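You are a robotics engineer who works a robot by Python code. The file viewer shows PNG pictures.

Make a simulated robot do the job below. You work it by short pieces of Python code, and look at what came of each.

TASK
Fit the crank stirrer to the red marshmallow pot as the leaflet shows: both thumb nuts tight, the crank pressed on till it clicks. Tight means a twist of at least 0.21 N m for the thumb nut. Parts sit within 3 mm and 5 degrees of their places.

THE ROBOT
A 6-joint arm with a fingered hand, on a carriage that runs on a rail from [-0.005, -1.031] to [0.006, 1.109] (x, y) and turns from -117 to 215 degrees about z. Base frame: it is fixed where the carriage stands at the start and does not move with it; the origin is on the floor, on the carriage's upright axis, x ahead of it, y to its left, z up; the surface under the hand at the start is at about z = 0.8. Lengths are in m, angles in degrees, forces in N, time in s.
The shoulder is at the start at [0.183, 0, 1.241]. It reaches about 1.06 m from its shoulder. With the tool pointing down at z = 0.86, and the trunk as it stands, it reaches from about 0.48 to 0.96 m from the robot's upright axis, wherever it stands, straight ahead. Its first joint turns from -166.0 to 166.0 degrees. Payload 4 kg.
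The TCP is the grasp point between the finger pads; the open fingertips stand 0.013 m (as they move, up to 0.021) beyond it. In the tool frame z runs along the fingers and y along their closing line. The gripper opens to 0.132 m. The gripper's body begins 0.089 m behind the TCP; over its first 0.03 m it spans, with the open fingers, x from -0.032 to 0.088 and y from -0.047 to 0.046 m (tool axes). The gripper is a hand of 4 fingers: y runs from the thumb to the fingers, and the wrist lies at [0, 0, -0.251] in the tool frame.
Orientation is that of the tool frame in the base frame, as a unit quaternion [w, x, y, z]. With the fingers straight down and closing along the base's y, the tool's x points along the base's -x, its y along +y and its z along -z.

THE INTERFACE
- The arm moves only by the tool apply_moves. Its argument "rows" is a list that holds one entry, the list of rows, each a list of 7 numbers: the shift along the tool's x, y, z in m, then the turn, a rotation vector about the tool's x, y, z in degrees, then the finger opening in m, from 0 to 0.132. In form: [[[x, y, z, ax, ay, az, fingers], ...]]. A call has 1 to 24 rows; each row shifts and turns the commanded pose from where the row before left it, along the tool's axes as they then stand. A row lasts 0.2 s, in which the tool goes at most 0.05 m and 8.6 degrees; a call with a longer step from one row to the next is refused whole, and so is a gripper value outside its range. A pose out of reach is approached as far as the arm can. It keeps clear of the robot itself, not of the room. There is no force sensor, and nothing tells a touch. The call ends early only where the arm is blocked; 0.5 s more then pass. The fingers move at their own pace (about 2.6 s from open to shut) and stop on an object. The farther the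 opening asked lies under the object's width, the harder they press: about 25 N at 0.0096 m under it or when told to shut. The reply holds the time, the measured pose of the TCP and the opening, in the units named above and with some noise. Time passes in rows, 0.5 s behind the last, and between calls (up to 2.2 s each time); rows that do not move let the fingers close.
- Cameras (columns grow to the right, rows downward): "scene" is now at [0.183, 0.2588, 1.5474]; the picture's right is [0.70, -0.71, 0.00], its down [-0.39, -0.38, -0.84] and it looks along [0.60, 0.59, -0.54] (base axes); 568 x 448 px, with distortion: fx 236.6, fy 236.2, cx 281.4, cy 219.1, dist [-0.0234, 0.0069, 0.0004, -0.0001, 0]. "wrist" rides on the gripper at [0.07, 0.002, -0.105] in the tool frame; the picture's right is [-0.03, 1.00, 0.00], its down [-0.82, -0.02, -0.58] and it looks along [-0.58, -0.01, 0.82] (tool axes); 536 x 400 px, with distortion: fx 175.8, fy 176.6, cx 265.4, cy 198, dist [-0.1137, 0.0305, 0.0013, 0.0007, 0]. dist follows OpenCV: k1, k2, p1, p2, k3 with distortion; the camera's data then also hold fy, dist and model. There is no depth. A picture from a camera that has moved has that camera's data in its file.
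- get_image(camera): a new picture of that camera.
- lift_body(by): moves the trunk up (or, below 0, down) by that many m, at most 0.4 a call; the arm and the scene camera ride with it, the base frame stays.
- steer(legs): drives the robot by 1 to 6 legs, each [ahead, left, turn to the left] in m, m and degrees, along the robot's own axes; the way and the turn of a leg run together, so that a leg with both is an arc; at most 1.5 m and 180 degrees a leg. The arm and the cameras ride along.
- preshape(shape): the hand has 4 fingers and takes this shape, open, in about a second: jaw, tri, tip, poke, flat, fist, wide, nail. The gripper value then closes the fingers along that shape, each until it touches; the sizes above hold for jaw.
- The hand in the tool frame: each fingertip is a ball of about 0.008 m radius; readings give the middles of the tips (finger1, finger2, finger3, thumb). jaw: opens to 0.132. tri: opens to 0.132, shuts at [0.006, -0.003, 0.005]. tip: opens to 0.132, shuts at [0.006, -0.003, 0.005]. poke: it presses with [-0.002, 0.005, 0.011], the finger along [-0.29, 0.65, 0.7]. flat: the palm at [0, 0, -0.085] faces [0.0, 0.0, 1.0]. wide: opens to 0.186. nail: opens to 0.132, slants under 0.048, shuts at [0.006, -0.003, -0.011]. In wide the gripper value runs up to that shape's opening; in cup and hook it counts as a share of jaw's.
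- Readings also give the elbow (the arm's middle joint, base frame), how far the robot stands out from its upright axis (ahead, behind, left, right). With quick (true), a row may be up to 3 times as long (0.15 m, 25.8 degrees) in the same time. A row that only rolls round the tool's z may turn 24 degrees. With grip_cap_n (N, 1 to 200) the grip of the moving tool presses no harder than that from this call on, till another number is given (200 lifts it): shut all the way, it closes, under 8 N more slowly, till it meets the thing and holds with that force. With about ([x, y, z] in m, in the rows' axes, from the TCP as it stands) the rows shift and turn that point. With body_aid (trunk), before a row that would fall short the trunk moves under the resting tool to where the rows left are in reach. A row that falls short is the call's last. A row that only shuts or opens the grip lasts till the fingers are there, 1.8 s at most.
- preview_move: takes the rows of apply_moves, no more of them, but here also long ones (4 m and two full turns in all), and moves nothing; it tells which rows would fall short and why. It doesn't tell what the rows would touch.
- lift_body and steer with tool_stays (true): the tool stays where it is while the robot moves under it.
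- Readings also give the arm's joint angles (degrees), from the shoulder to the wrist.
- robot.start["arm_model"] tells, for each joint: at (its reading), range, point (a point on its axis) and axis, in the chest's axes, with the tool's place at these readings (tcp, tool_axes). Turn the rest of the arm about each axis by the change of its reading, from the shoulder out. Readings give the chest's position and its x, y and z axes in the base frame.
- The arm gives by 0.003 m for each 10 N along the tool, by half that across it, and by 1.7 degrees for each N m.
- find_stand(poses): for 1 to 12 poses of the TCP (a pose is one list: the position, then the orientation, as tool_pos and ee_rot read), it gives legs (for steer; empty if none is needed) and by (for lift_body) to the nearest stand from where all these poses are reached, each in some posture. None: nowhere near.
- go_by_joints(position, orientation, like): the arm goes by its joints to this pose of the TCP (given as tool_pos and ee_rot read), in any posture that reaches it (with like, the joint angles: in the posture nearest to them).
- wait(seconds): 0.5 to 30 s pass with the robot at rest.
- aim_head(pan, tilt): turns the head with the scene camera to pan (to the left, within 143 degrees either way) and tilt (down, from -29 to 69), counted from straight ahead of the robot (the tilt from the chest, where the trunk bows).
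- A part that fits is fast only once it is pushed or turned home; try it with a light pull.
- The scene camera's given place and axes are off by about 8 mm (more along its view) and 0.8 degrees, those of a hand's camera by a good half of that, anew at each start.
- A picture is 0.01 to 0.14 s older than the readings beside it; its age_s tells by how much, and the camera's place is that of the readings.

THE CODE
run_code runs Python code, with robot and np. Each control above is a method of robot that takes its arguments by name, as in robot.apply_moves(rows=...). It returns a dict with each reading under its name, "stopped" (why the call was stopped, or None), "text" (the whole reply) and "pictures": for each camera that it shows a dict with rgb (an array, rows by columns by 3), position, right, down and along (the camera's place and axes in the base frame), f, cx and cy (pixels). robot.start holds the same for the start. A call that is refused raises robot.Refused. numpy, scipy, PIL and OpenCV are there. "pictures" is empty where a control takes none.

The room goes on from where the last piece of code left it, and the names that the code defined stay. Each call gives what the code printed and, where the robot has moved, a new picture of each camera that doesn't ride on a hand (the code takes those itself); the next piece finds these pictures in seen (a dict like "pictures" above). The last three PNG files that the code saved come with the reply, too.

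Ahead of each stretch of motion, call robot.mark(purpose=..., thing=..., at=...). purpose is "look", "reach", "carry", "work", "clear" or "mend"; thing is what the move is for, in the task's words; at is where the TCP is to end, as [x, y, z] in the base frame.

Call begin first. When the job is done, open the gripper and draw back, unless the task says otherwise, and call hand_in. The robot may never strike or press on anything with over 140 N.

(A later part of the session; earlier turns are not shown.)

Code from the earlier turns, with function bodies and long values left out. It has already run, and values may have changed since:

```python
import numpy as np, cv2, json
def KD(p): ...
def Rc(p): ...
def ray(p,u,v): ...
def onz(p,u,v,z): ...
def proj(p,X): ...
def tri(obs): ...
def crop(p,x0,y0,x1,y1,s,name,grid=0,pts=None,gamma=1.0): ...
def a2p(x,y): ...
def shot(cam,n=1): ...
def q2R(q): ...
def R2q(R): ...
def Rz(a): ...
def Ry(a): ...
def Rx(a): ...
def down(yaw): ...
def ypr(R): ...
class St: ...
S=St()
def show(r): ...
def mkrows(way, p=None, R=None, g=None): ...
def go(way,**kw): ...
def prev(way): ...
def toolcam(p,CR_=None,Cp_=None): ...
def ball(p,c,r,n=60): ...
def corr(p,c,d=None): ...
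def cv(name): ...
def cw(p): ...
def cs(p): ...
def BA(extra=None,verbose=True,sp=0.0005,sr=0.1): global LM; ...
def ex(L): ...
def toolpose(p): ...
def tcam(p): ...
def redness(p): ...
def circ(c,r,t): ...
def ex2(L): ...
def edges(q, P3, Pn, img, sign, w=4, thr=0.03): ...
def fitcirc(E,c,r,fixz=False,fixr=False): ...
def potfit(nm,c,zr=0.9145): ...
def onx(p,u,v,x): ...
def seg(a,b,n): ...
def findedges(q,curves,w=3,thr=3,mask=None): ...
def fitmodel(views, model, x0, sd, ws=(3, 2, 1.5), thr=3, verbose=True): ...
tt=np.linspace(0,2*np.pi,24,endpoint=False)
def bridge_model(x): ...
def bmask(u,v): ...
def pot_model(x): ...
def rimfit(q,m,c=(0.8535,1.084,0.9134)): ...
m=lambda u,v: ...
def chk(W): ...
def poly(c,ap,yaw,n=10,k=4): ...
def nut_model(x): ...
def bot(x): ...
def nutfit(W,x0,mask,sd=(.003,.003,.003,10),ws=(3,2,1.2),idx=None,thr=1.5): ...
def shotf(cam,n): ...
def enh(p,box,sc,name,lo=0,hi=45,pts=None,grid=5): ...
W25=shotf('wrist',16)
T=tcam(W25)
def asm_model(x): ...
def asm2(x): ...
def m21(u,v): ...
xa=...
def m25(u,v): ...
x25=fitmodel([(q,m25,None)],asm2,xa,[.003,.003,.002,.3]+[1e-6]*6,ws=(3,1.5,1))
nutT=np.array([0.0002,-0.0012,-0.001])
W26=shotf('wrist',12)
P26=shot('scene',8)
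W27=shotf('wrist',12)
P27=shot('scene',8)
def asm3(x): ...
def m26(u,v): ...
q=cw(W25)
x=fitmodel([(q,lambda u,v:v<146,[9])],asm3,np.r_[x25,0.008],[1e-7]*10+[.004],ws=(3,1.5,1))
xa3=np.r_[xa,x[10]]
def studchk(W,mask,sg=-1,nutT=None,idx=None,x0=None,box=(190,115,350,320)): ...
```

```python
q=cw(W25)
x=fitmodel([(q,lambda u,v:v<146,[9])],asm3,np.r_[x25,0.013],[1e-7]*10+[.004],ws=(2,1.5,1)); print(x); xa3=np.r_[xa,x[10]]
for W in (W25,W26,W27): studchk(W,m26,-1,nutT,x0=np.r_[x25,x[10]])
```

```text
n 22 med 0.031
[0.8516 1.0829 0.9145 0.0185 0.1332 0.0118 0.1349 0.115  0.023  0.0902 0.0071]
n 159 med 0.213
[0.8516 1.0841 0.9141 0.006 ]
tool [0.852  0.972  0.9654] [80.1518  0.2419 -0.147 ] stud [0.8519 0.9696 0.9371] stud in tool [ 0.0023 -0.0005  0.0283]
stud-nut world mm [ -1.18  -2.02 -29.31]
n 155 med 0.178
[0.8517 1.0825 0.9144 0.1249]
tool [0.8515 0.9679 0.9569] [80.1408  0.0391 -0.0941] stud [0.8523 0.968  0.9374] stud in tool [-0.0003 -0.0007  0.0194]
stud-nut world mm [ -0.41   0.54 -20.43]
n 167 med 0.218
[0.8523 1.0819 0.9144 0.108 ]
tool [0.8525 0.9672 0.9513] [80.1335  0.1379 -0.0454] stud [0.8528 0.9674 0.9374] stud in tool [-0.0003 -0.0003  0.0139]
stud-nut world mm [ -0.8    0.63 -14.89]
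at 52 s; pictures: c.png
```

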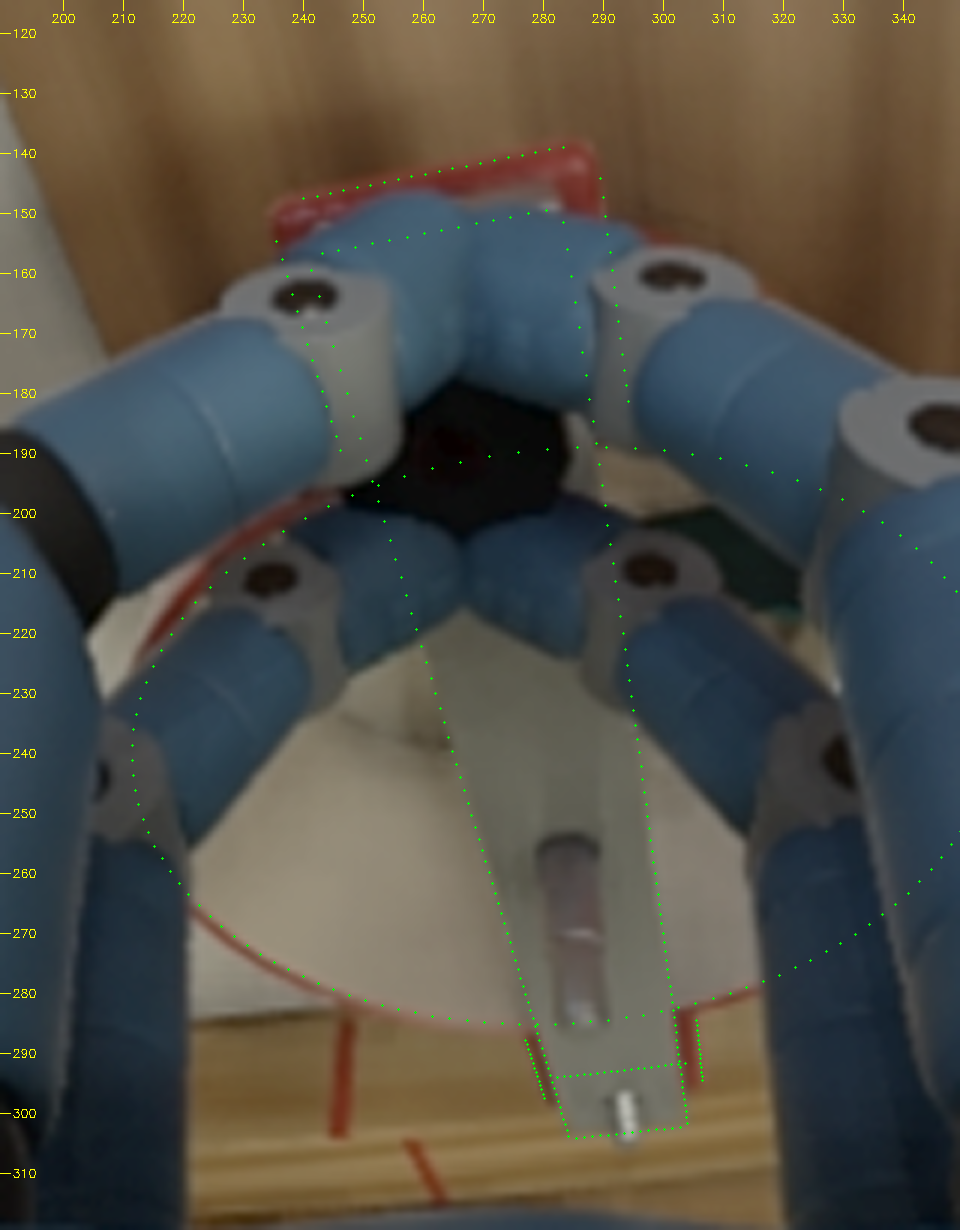

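```python
robot.mark(purpose='work',thing='first thumb nut',at=[0.8525,0.9675,0.942])
def turn(deg,dz,step=18,g=None,**kw):
    n=int(np.ceil(abs(deg)/step-1e-6))
    way=[(S.p+[0,0,dz*(i+1)/n],Rz(deg*(i+1)/n)@S.R,g,1) for i in range(n)]
    return go(way,quick=True,**kw)
r=go([(S.p+[0,0,-0.002],None,None,1)])
W28=shotf('wrist',8); x28,st=studchk(W28,m26,-1,nutT,x0=np.r_[x25,xa3[10]])
r=turn(-108,-0.0006)
W29=shotf('wrist',12)
enh(W29,(235,165,300,220),14,'a.png',0,45,pts=proj(T,circ(nutT,0.0046,tt)))
crop(W29,110,60,430,330,4,'b.png',grid=10,gamma=0.7,pts=proj(cw(W29),np.vstack(asm3(x28))))
a,b=toolpose(W29); print(a,ypr(b))
P29=shot('scene',8); crop(P29,235,235,335,300,12,'c.png',grid=5,gamma=0.7)
```

```text
t 52.5 pos [0.8515, 0.9681, 0.9487] err mm [-0.4  1.7  0.7] ypr [80.02  0.09 -0.07] cmd [80.  0. -0.] open 0.0002 stop None
   j [-6.2, 56.5, 0.0, 79.3, -0.1, 44.3, -164.8] tips [[0.0172, 0.003, 0.0029], [-0.0171, 0.0032, 0.0035], [-0.0177, -0.0061, 0.0038], [0.0202, -0.0031, 0.0036]]
n 164 med 0.202
[0.8522 1.0851 0.9139 0.1181]
tool [0.8513 0.968  0.9501] [80.1076  0.1011 -0.0658] stud [0.8527 0.9706 0.9369] stud in tool [-0.0028 -0.001   0.0132]
stud-nut world mm [  0.3    3.01 -14.16]
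t 54.2 pos [0.8506, 0.9664, 0.9476] err mm [-1.3  0.   0.2] ypr [-28.35  -0.28   0.17] cmd [-28.   0.  -0.] open 0.0002 stop None
   j [-6.0, 56.5, 0.0, 79.5, 0.1, 43.9, -56.6] tips [[0.0185, 0.0053, 0.0034], [-0.0178, -0.0003, 0.0035], [-0.0177, -0.0061, 0.0038], [0.0202, 0.0007, 0.0028]]
[0.8522 0.9666 0.9495] [-28.3971  -0.2589   0.2077]
at 54 s; pictures: scene, a.png, b.png, c.png
```

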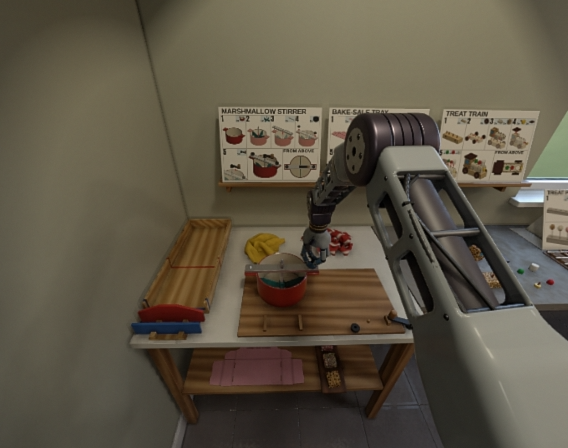

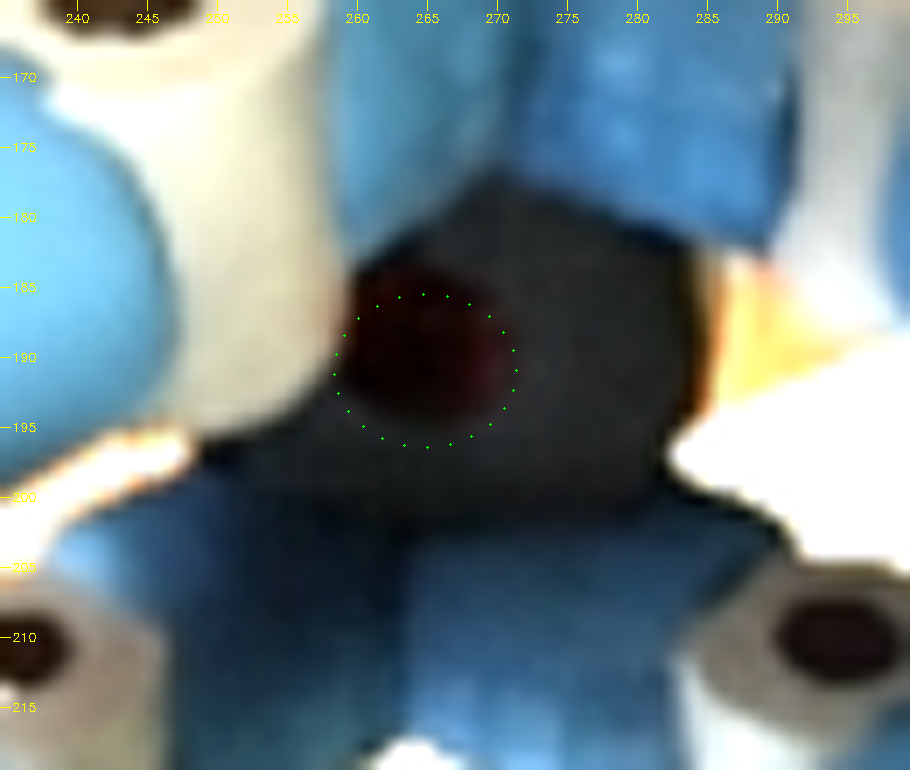

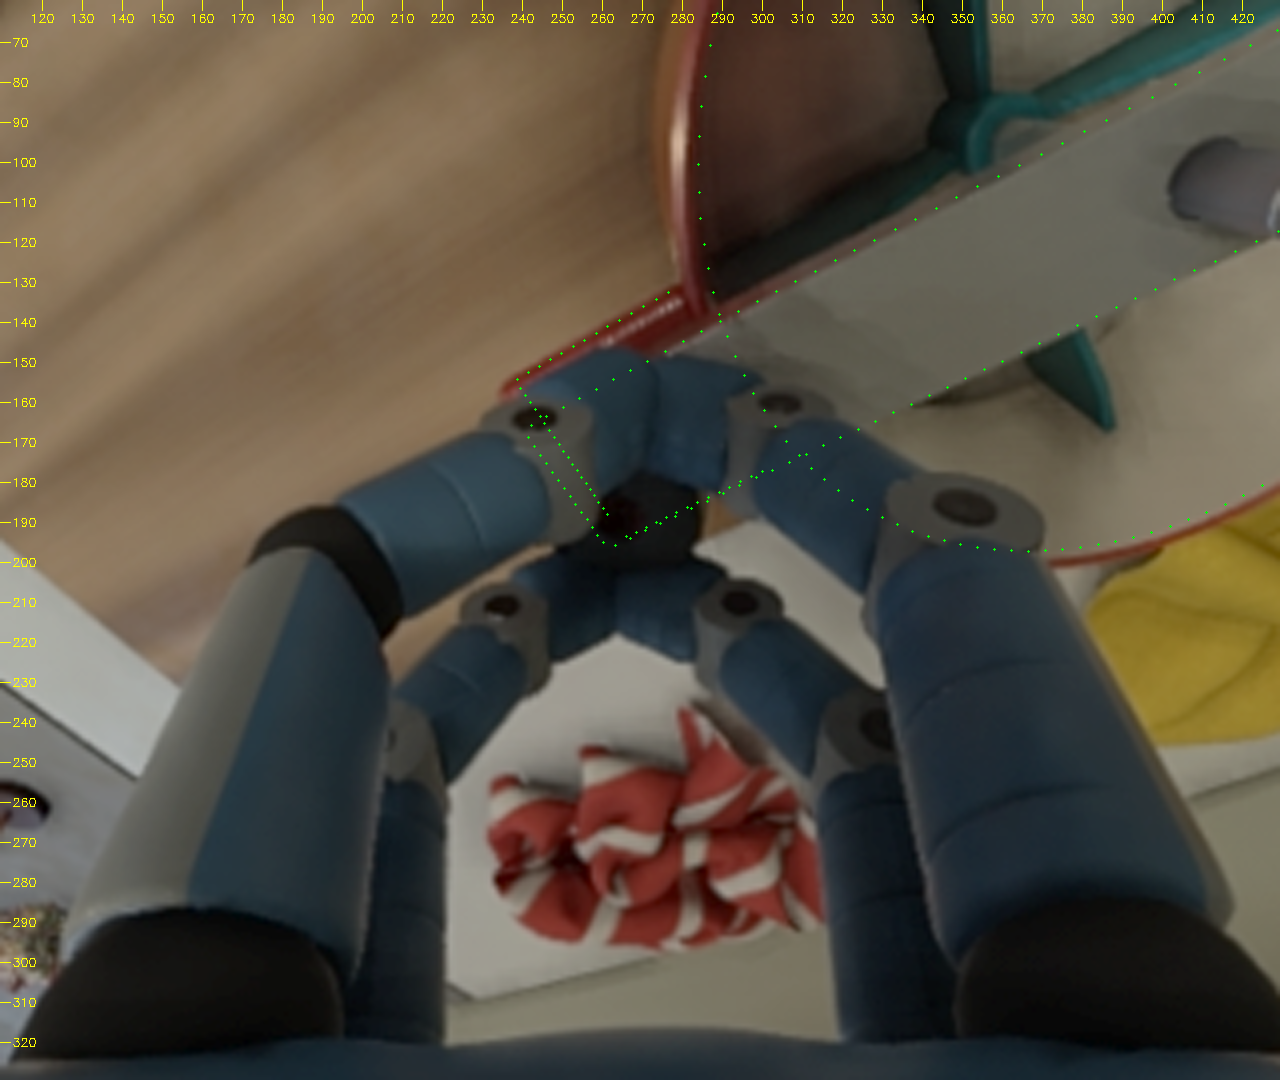

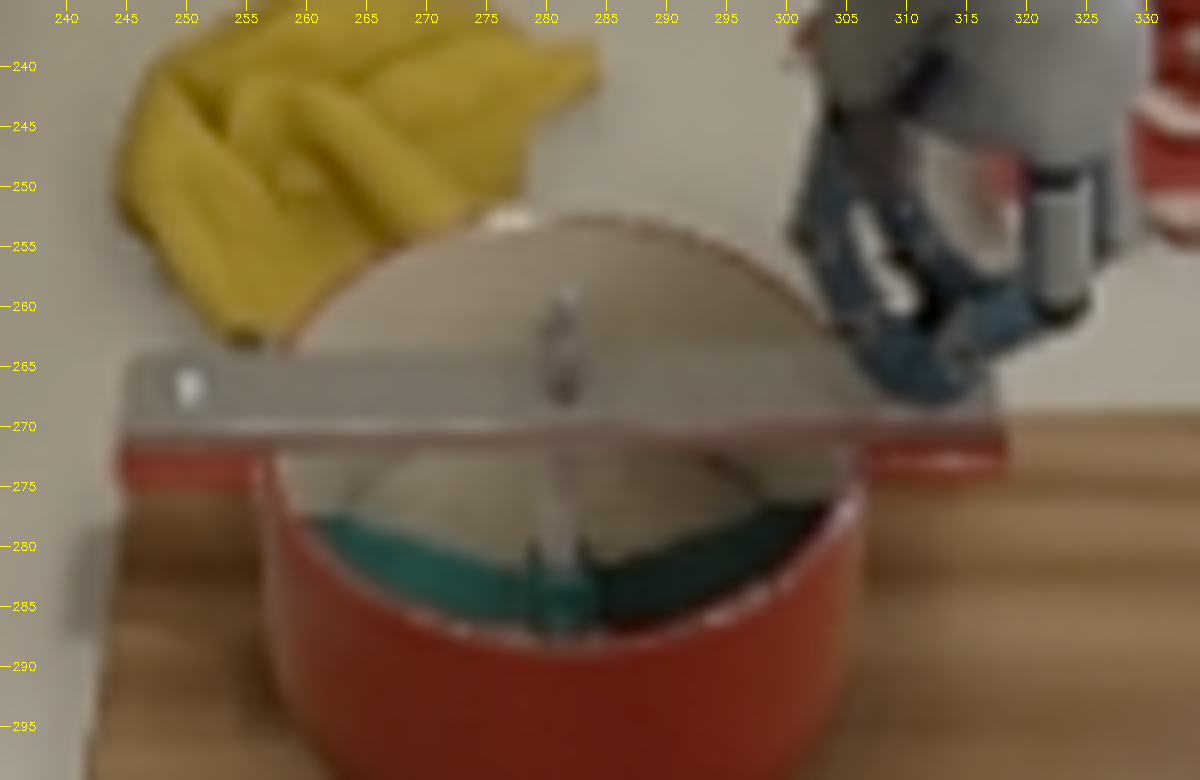

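```python
def handmask(W,gap=0):
    # blue / grey finger region, fixed polygon for a closed hand
    polyH=np.array([(225,165),(235,152),(262,143),(300,150),(322,162),(345,175),(372,182),(418,285),(440,320),(536,340),(536,400),(0,400),(0,340),(100,320),(125,283),(168,192),(192,180)],np.float32)
    inner=np.array([(222,255),(248,228),(266,219),(285,228),(312,255),(316,312),(224,312)],np.float32)
    return lambda u,v: cv2.pointPolygonTest(polyH,(float(u),float(v)),True)<-2 or cv2.pointPolygonTest(inner,(float(u),float(v)),True)>2
def potview(W,x0=None,sg=-1,mask=None,idx=(0,1,2,3,4),name='b.png',ws=(3,2,1)):
    q=cw(W); a,b=toolpose(W)
    x=fitmodel([(q,mask or handmask(W),list(idx))],asm3,xa3 if x0 is None else x0,[.002,.002,.0015,.5]+[1e-6]*7,ws=ws,verbose=False)
    st=x[:3]+Rz(x[3])@[0.0003,sg*0.1145,0.023]
    print('pot',x[:4],'tool',a,ypr(b).round(2),'stud in tool mm',(b.T@(st-a)*1e3).round(1))
    if name: crop(q,0,0,536,330,2.6,name,grid=20,gamma=0.7,pts=proj(q,np.vstack([asm3(x)[i] for i in idx])))
    return x,st
def nutz(W,st,u,v):
    o,d=ray(cw(W),u,v); s_=((st[:2]-o[:2])@d[:2])/(d[:2]@d[:2]); X=o+s_*d
    print('nut top above stud top mm',round((X[2]-st[2])*1e3,1),'lateral miss mm',((X-st)[:2]*1e3).round(1))
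x29,st=potview(W29); nutz(W29,st,264.3,189)
x27,st=studchk(W27,m26,-1,nutT,x0=np.r_[x25,xa3[10]]); nutz(W27,st,264.2,190.7)
enh(W28,(235,165,300,220),14,'a.png',0,35,pts=proj(T,circ(nutT,0.0046,tt)))
```

```text
pot [ 0.8524  1.082   0.9159 -0.288 ] tool [0.8522 0.9666 0.9495] [-28.4   -0.26   0.21] stud in tool mm [ 0.5  0.7 10.6]
nut top above stud top mm 9.3 lateral miss mm [-1.2 -2.1]
n 167 med 0.218
[0.8523 1.0819 0.9144 0.108 ]
tool [0.8525 0.9672 0.9513] [80.1335  0.1379 -0.0454] stud [0.8528 0.9674 0.9374] stud in tool [-0.0003 -0.0003  0.0139]
stud-nut world mm [ -0.8    0.63 -14.89]
nut top above stud top mm 13.7 lateral miss mm [ 1.4 -0.3]
at 54 s; pictures: b.png, c.png, a.png
```

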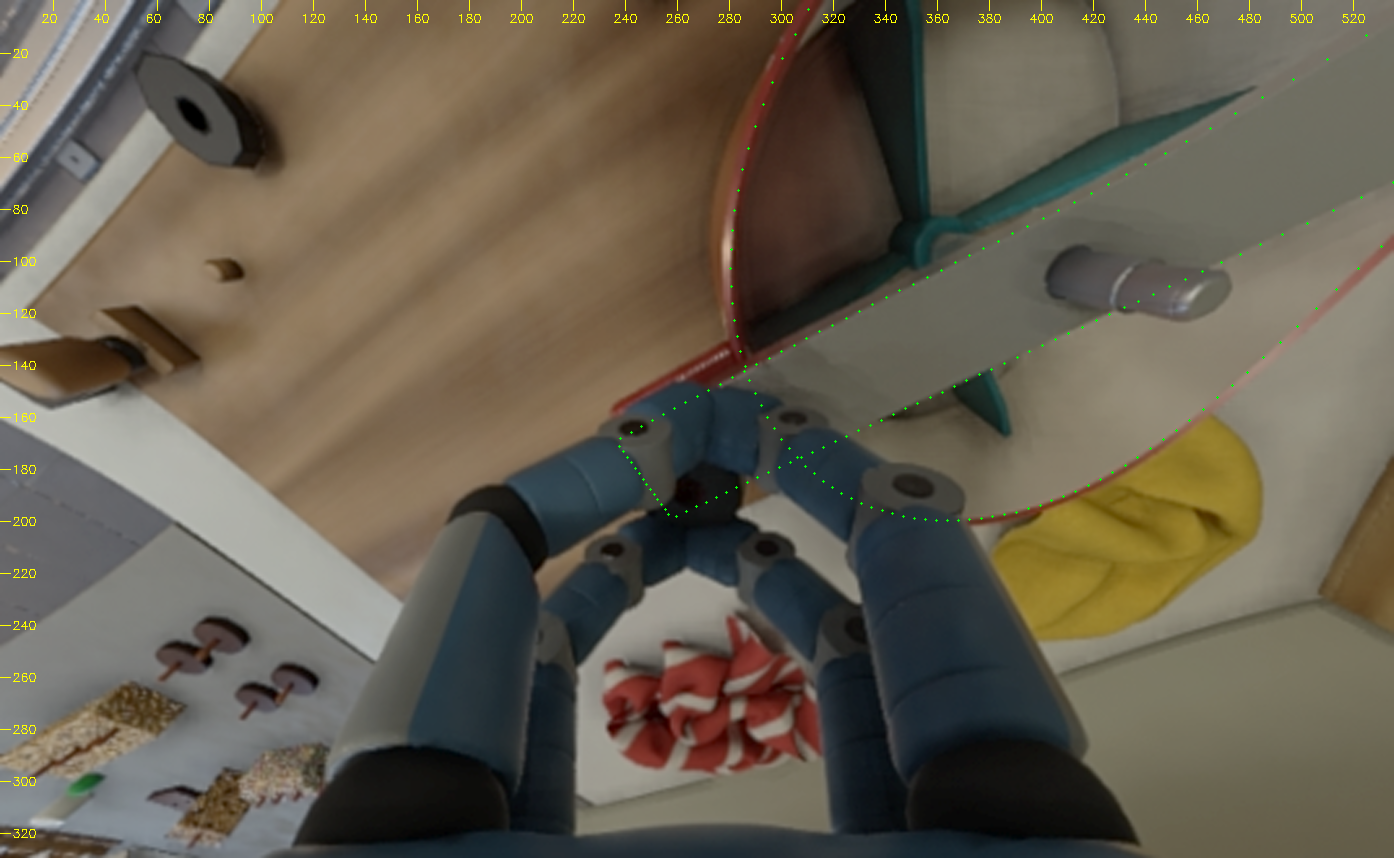

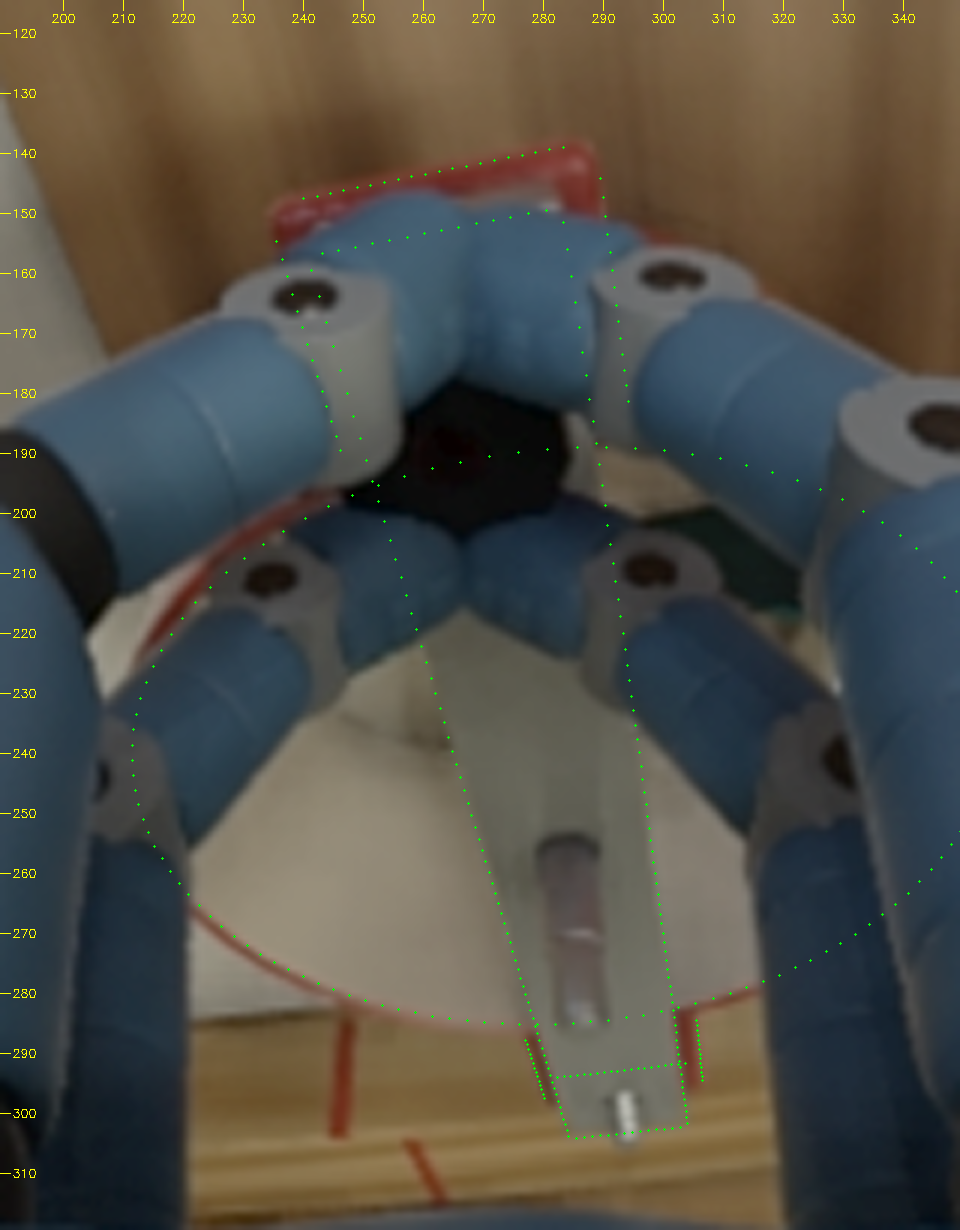

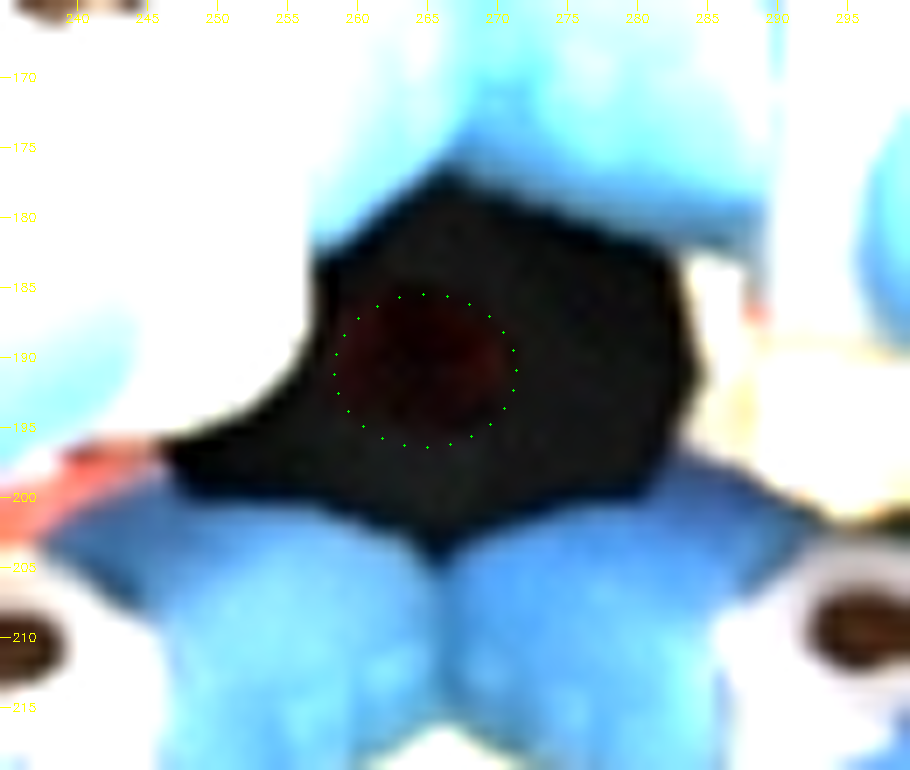

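```python
r=turn(-216,-0.001)
W30=shotf('wrist',12)
enh(W30,(235,165,300,220),14,'a.png',0,45,pts=proj(T,circ(nutT,0.0046,tt)))
x30,st=potview(W30,idx=(0,1,2,3,4,9))
P30=shot('scene',8); crop(P30,235,235,335,300,12,'c.png',grid=5,gamma=0.7)
```

```text
t 57.1 pos [0.8521, 0.9674, 0.9465] err mm [0.2 1.  0.1] ypr [115.58  -0.28   0.23] cmd [116.   0.  -0.] open 0.0002 stop None
   j [-6.0, 56.6, 0.0, 79.6, 0.3, 43.5, 159.2] tips [[0.018, 0.0055, 0.0053], [-0.0186, 0.0003, 0.0027], [-0.0177, -0.0061, 0.0038], [0.0217, -0.0004, 0.0015]]
pot [ 0.8519  1.083   0.9135 -0.2824] tool [0.8501 0.9689 0.9456] [115.74  -0.15   0.26] stud in tool mm [ 1.1 -1.2  9.1]
at 57 s; pictures: scene, a.png, b.png, c.png
```

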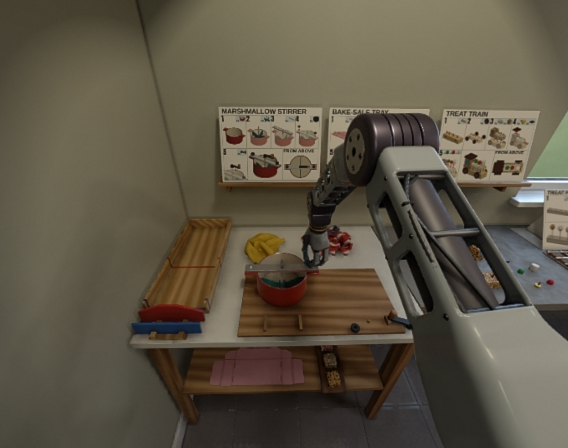

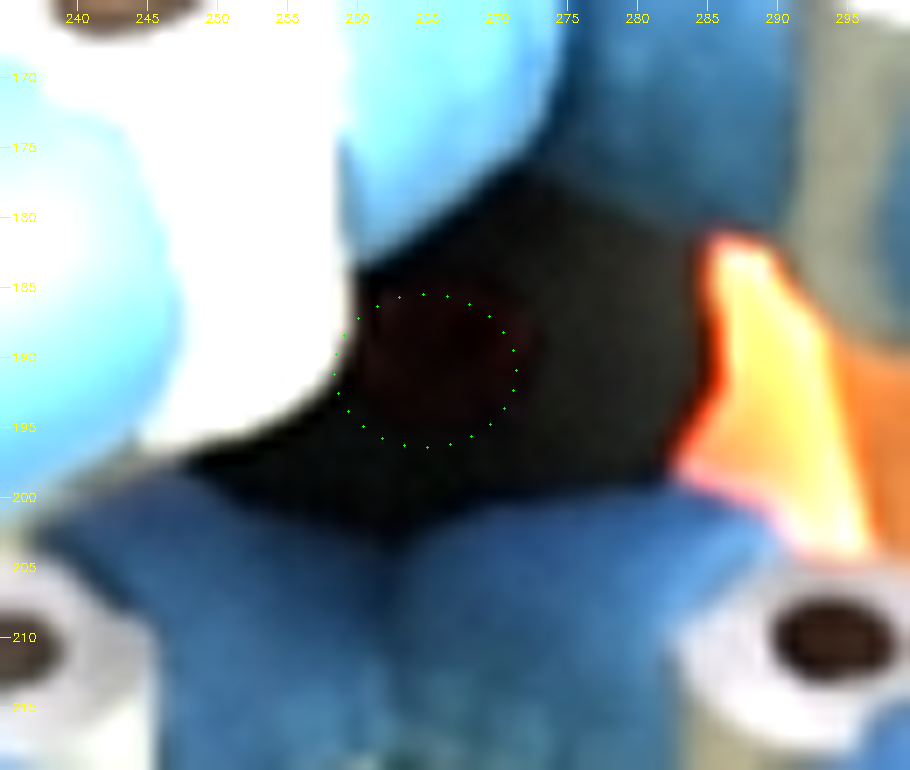

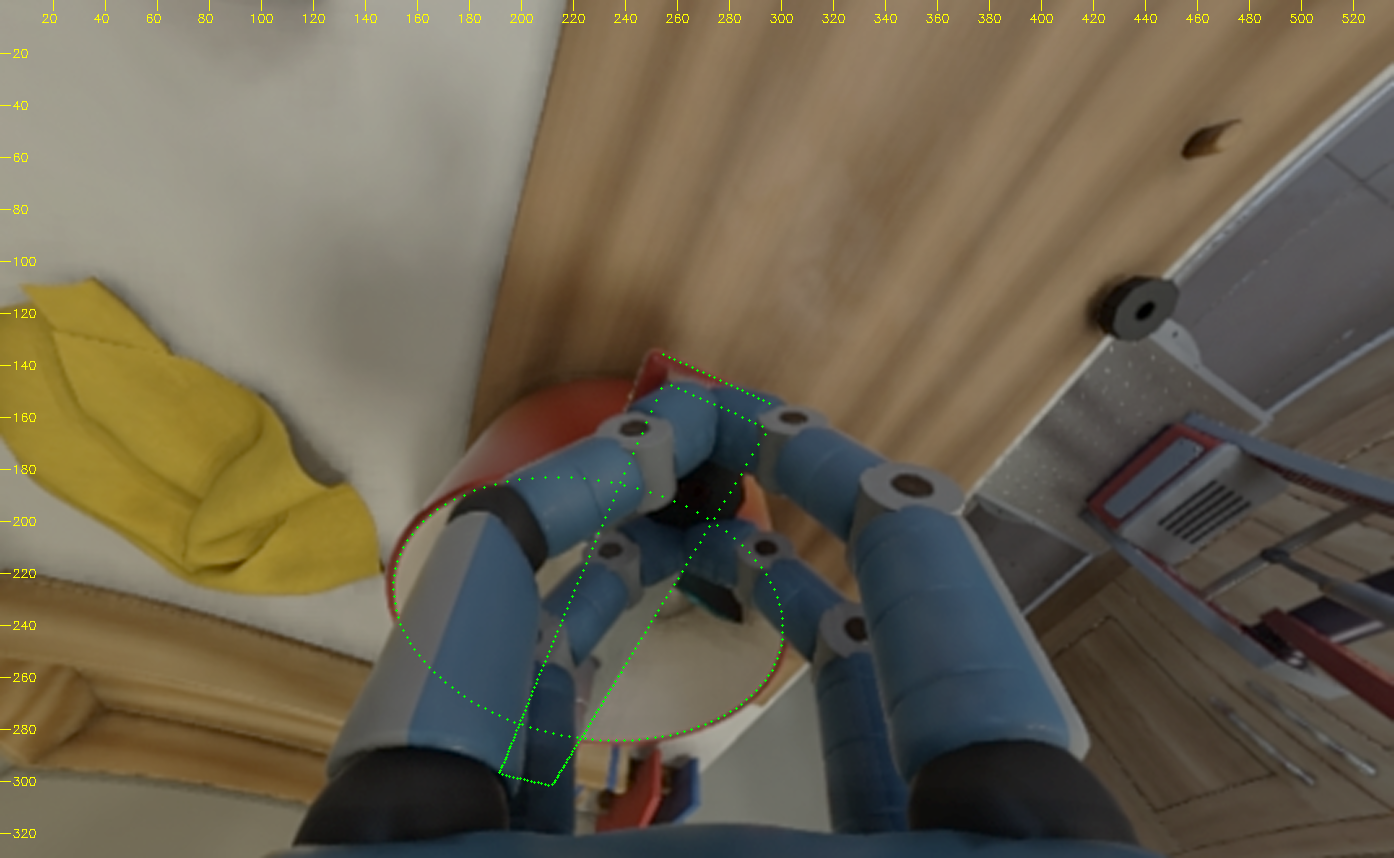

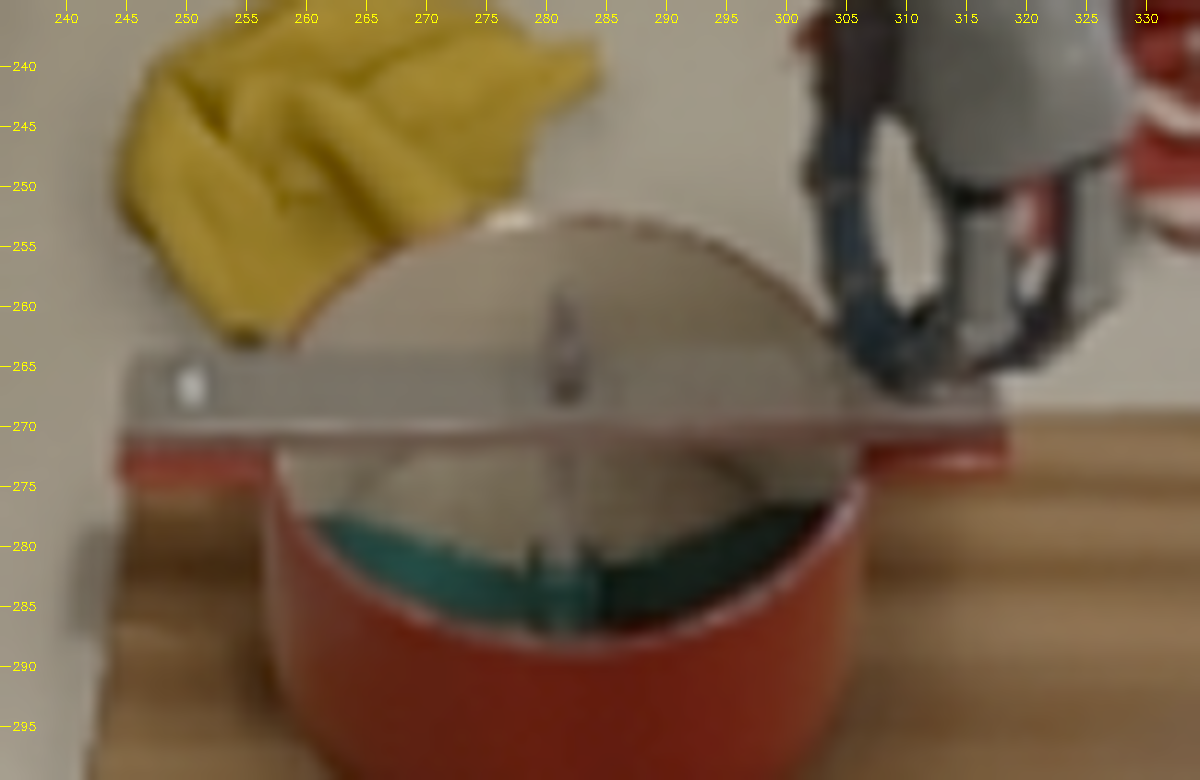

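```python
r=go([(None,None,0.028,1)])
W31=shotf('wrist',12)
x,pp=nutfit(W31,[0,0,0.001,0,0,0],lambda u,v:v>178); print('nut in tool',x)
enh(W31,(225,150,310,225),14,'a.png',0,90,pts=pp)
x31,st=potview(W31,idx=(0,1,2,3,4,9),mask=lambda u,v: v<143 or u<150 or (v>228 and 215<u<312))
P31=shot('scene',8); crop(P31,290,245,335,280,20,'c.png',grid=5,gamma=0.7)
```

```text
t 58.3 pos [0.8533, 0.9659, 0.9456] err mm [ 1.4 -0.5 -0.8] ypr [115.99  -0.38   0.17] cmd [116.   0.  -0.] open 0.0272 stop None
   j [-6.0, 56.6, 0.0, 79.6, 0.2, 43.5, 159.0] tips [[0.0179, 0.0232, 0.0063], [-0.0183, 0.0229, 0.0058], [-0.0181, -0.0224, 0.0055], [0.0184, -0.0219, 0.0052]]
n 63 med 0.166
nut in tool [-0.0006 -0.0012  0.001   6.3651  0.      0.    ]
pot [ 0.8512  1.0826  0.9141 -0.204 ] tool [0.8494 0.9675 0.9461] [115.84  -0.21   0.16] stud in tool mm [ 0.3 -1.7  9. ]
at 58 s; pictures: scene, a.png, b.png, c.png
```

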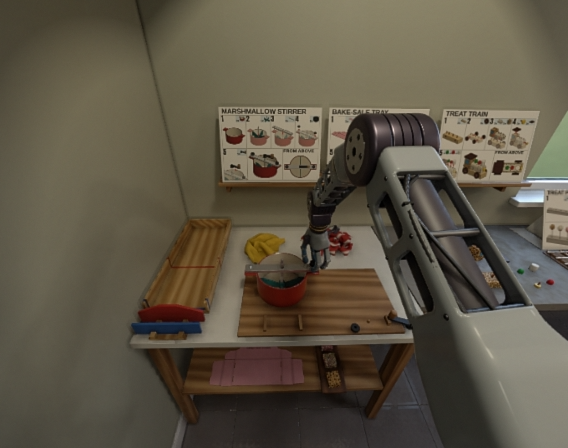

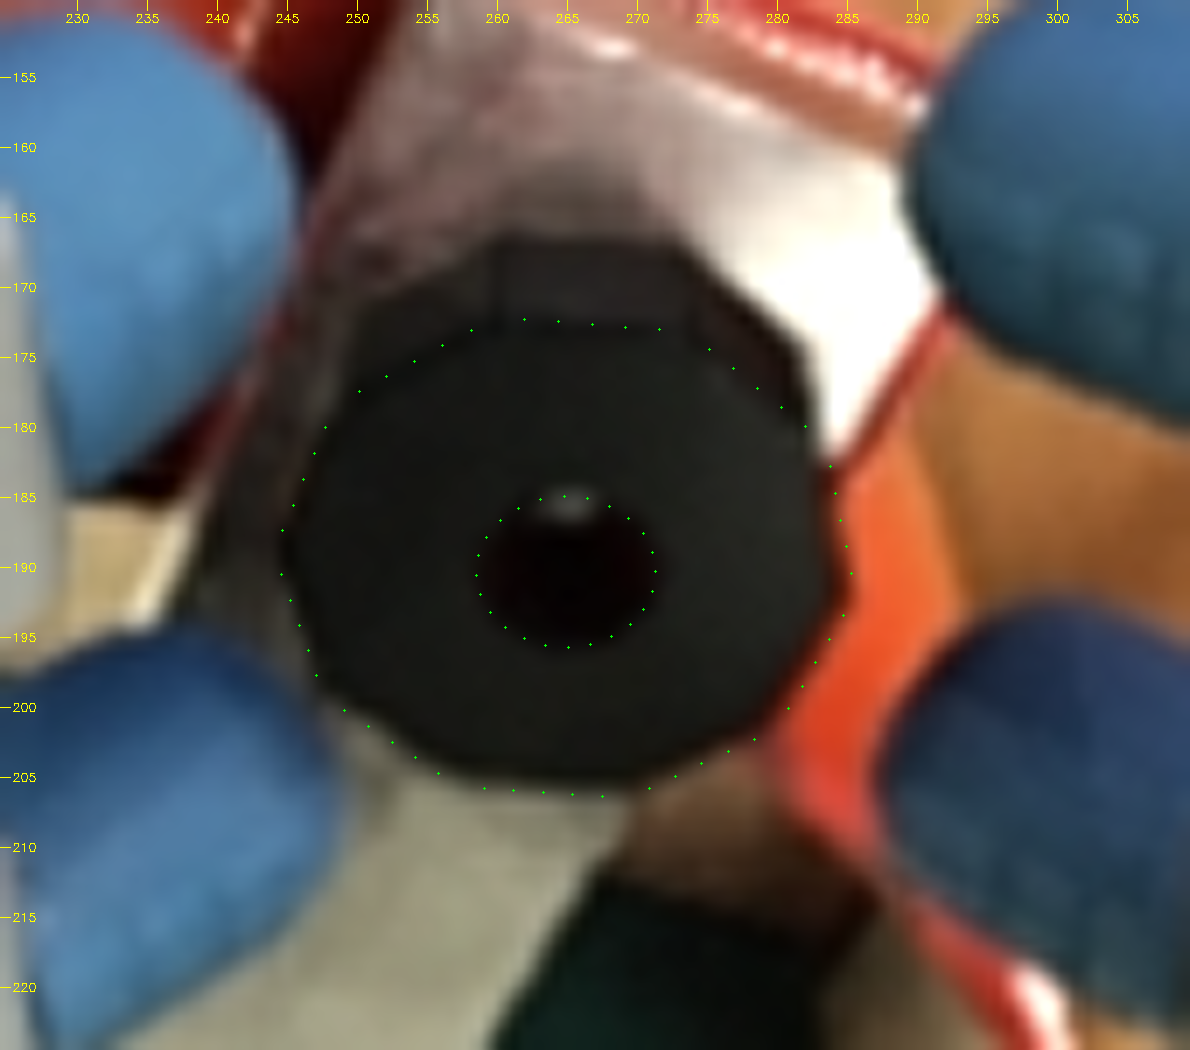

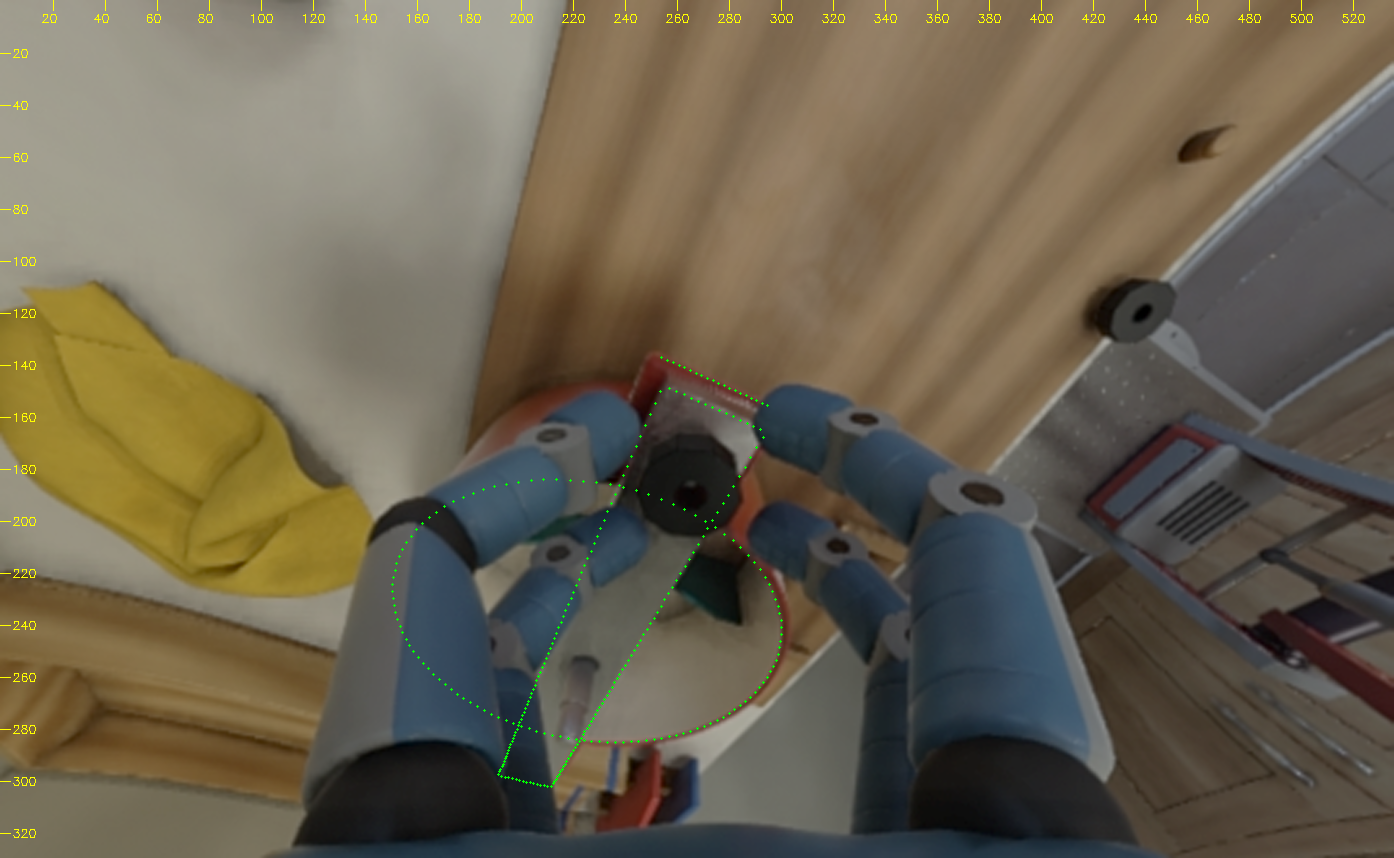

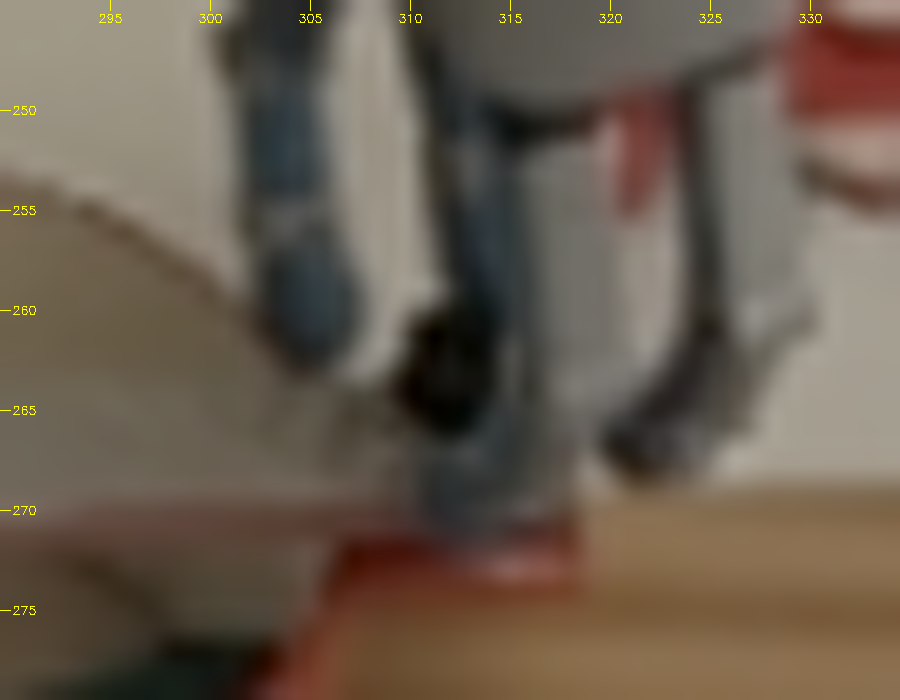

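```python
def roll(deg,g=None,**kw):
    n=int(np.ceil(abs(deg)/23.9)); g=S.g if g is None else g
    r=robot.apply_moves(rows=[[[0,0,0,0,0,-deg/n,g]]*n],**kw); S.R=Rz(deg)@S.R; S.g=g; show(r); return r
r=turn(317.5,-0.0007,step=24)
W32=shotf('wrist',12)
x,pp=nutfit(W32,[0,0,0.001,0,0,0],lambda u,v:v>178); print('nut in tool',x)
enh(W32,(225,150,310,225),14,'a.png',0,90,pts=pp)
x32,st=potview(W32,idx=(0,1,2,3,4,9),mask=lambda u,v: v<146 or u>400 or (v>228 and 222<u<320))
```

```text
t 61.6 pos [0.8515, 0.9676, 0.9466] err mm [-0.4  1.2  0.9] ypr [73.58 -0.09  0.07] cmd [73.5  0.  -0. ] open 0.027 stop None
   j [-6.1, 56.8, 0.0, 79.1, 0.0, 44.1, -158.4] tips [[0.0185, 0.0219, 0.0047], [-0.0179, 0.0211, 0.0068], [-0.0181, -0.0224, 0.0055], [0.0184, -0.0219, 0.0052]]
n 64 med 0.098
nut in tool [-0.0009  0.0002  0.0013  0.9898  0.      0.    ]
pot [0.8506 1.0813 0.9164 0.1459] tool [0.8518 0.9666 0.9482] [73.66  0.1   0.06] stud in tool mm [-0.   0.7  8.8]
at 62 s; pictures: scene, a.png, b.png
```

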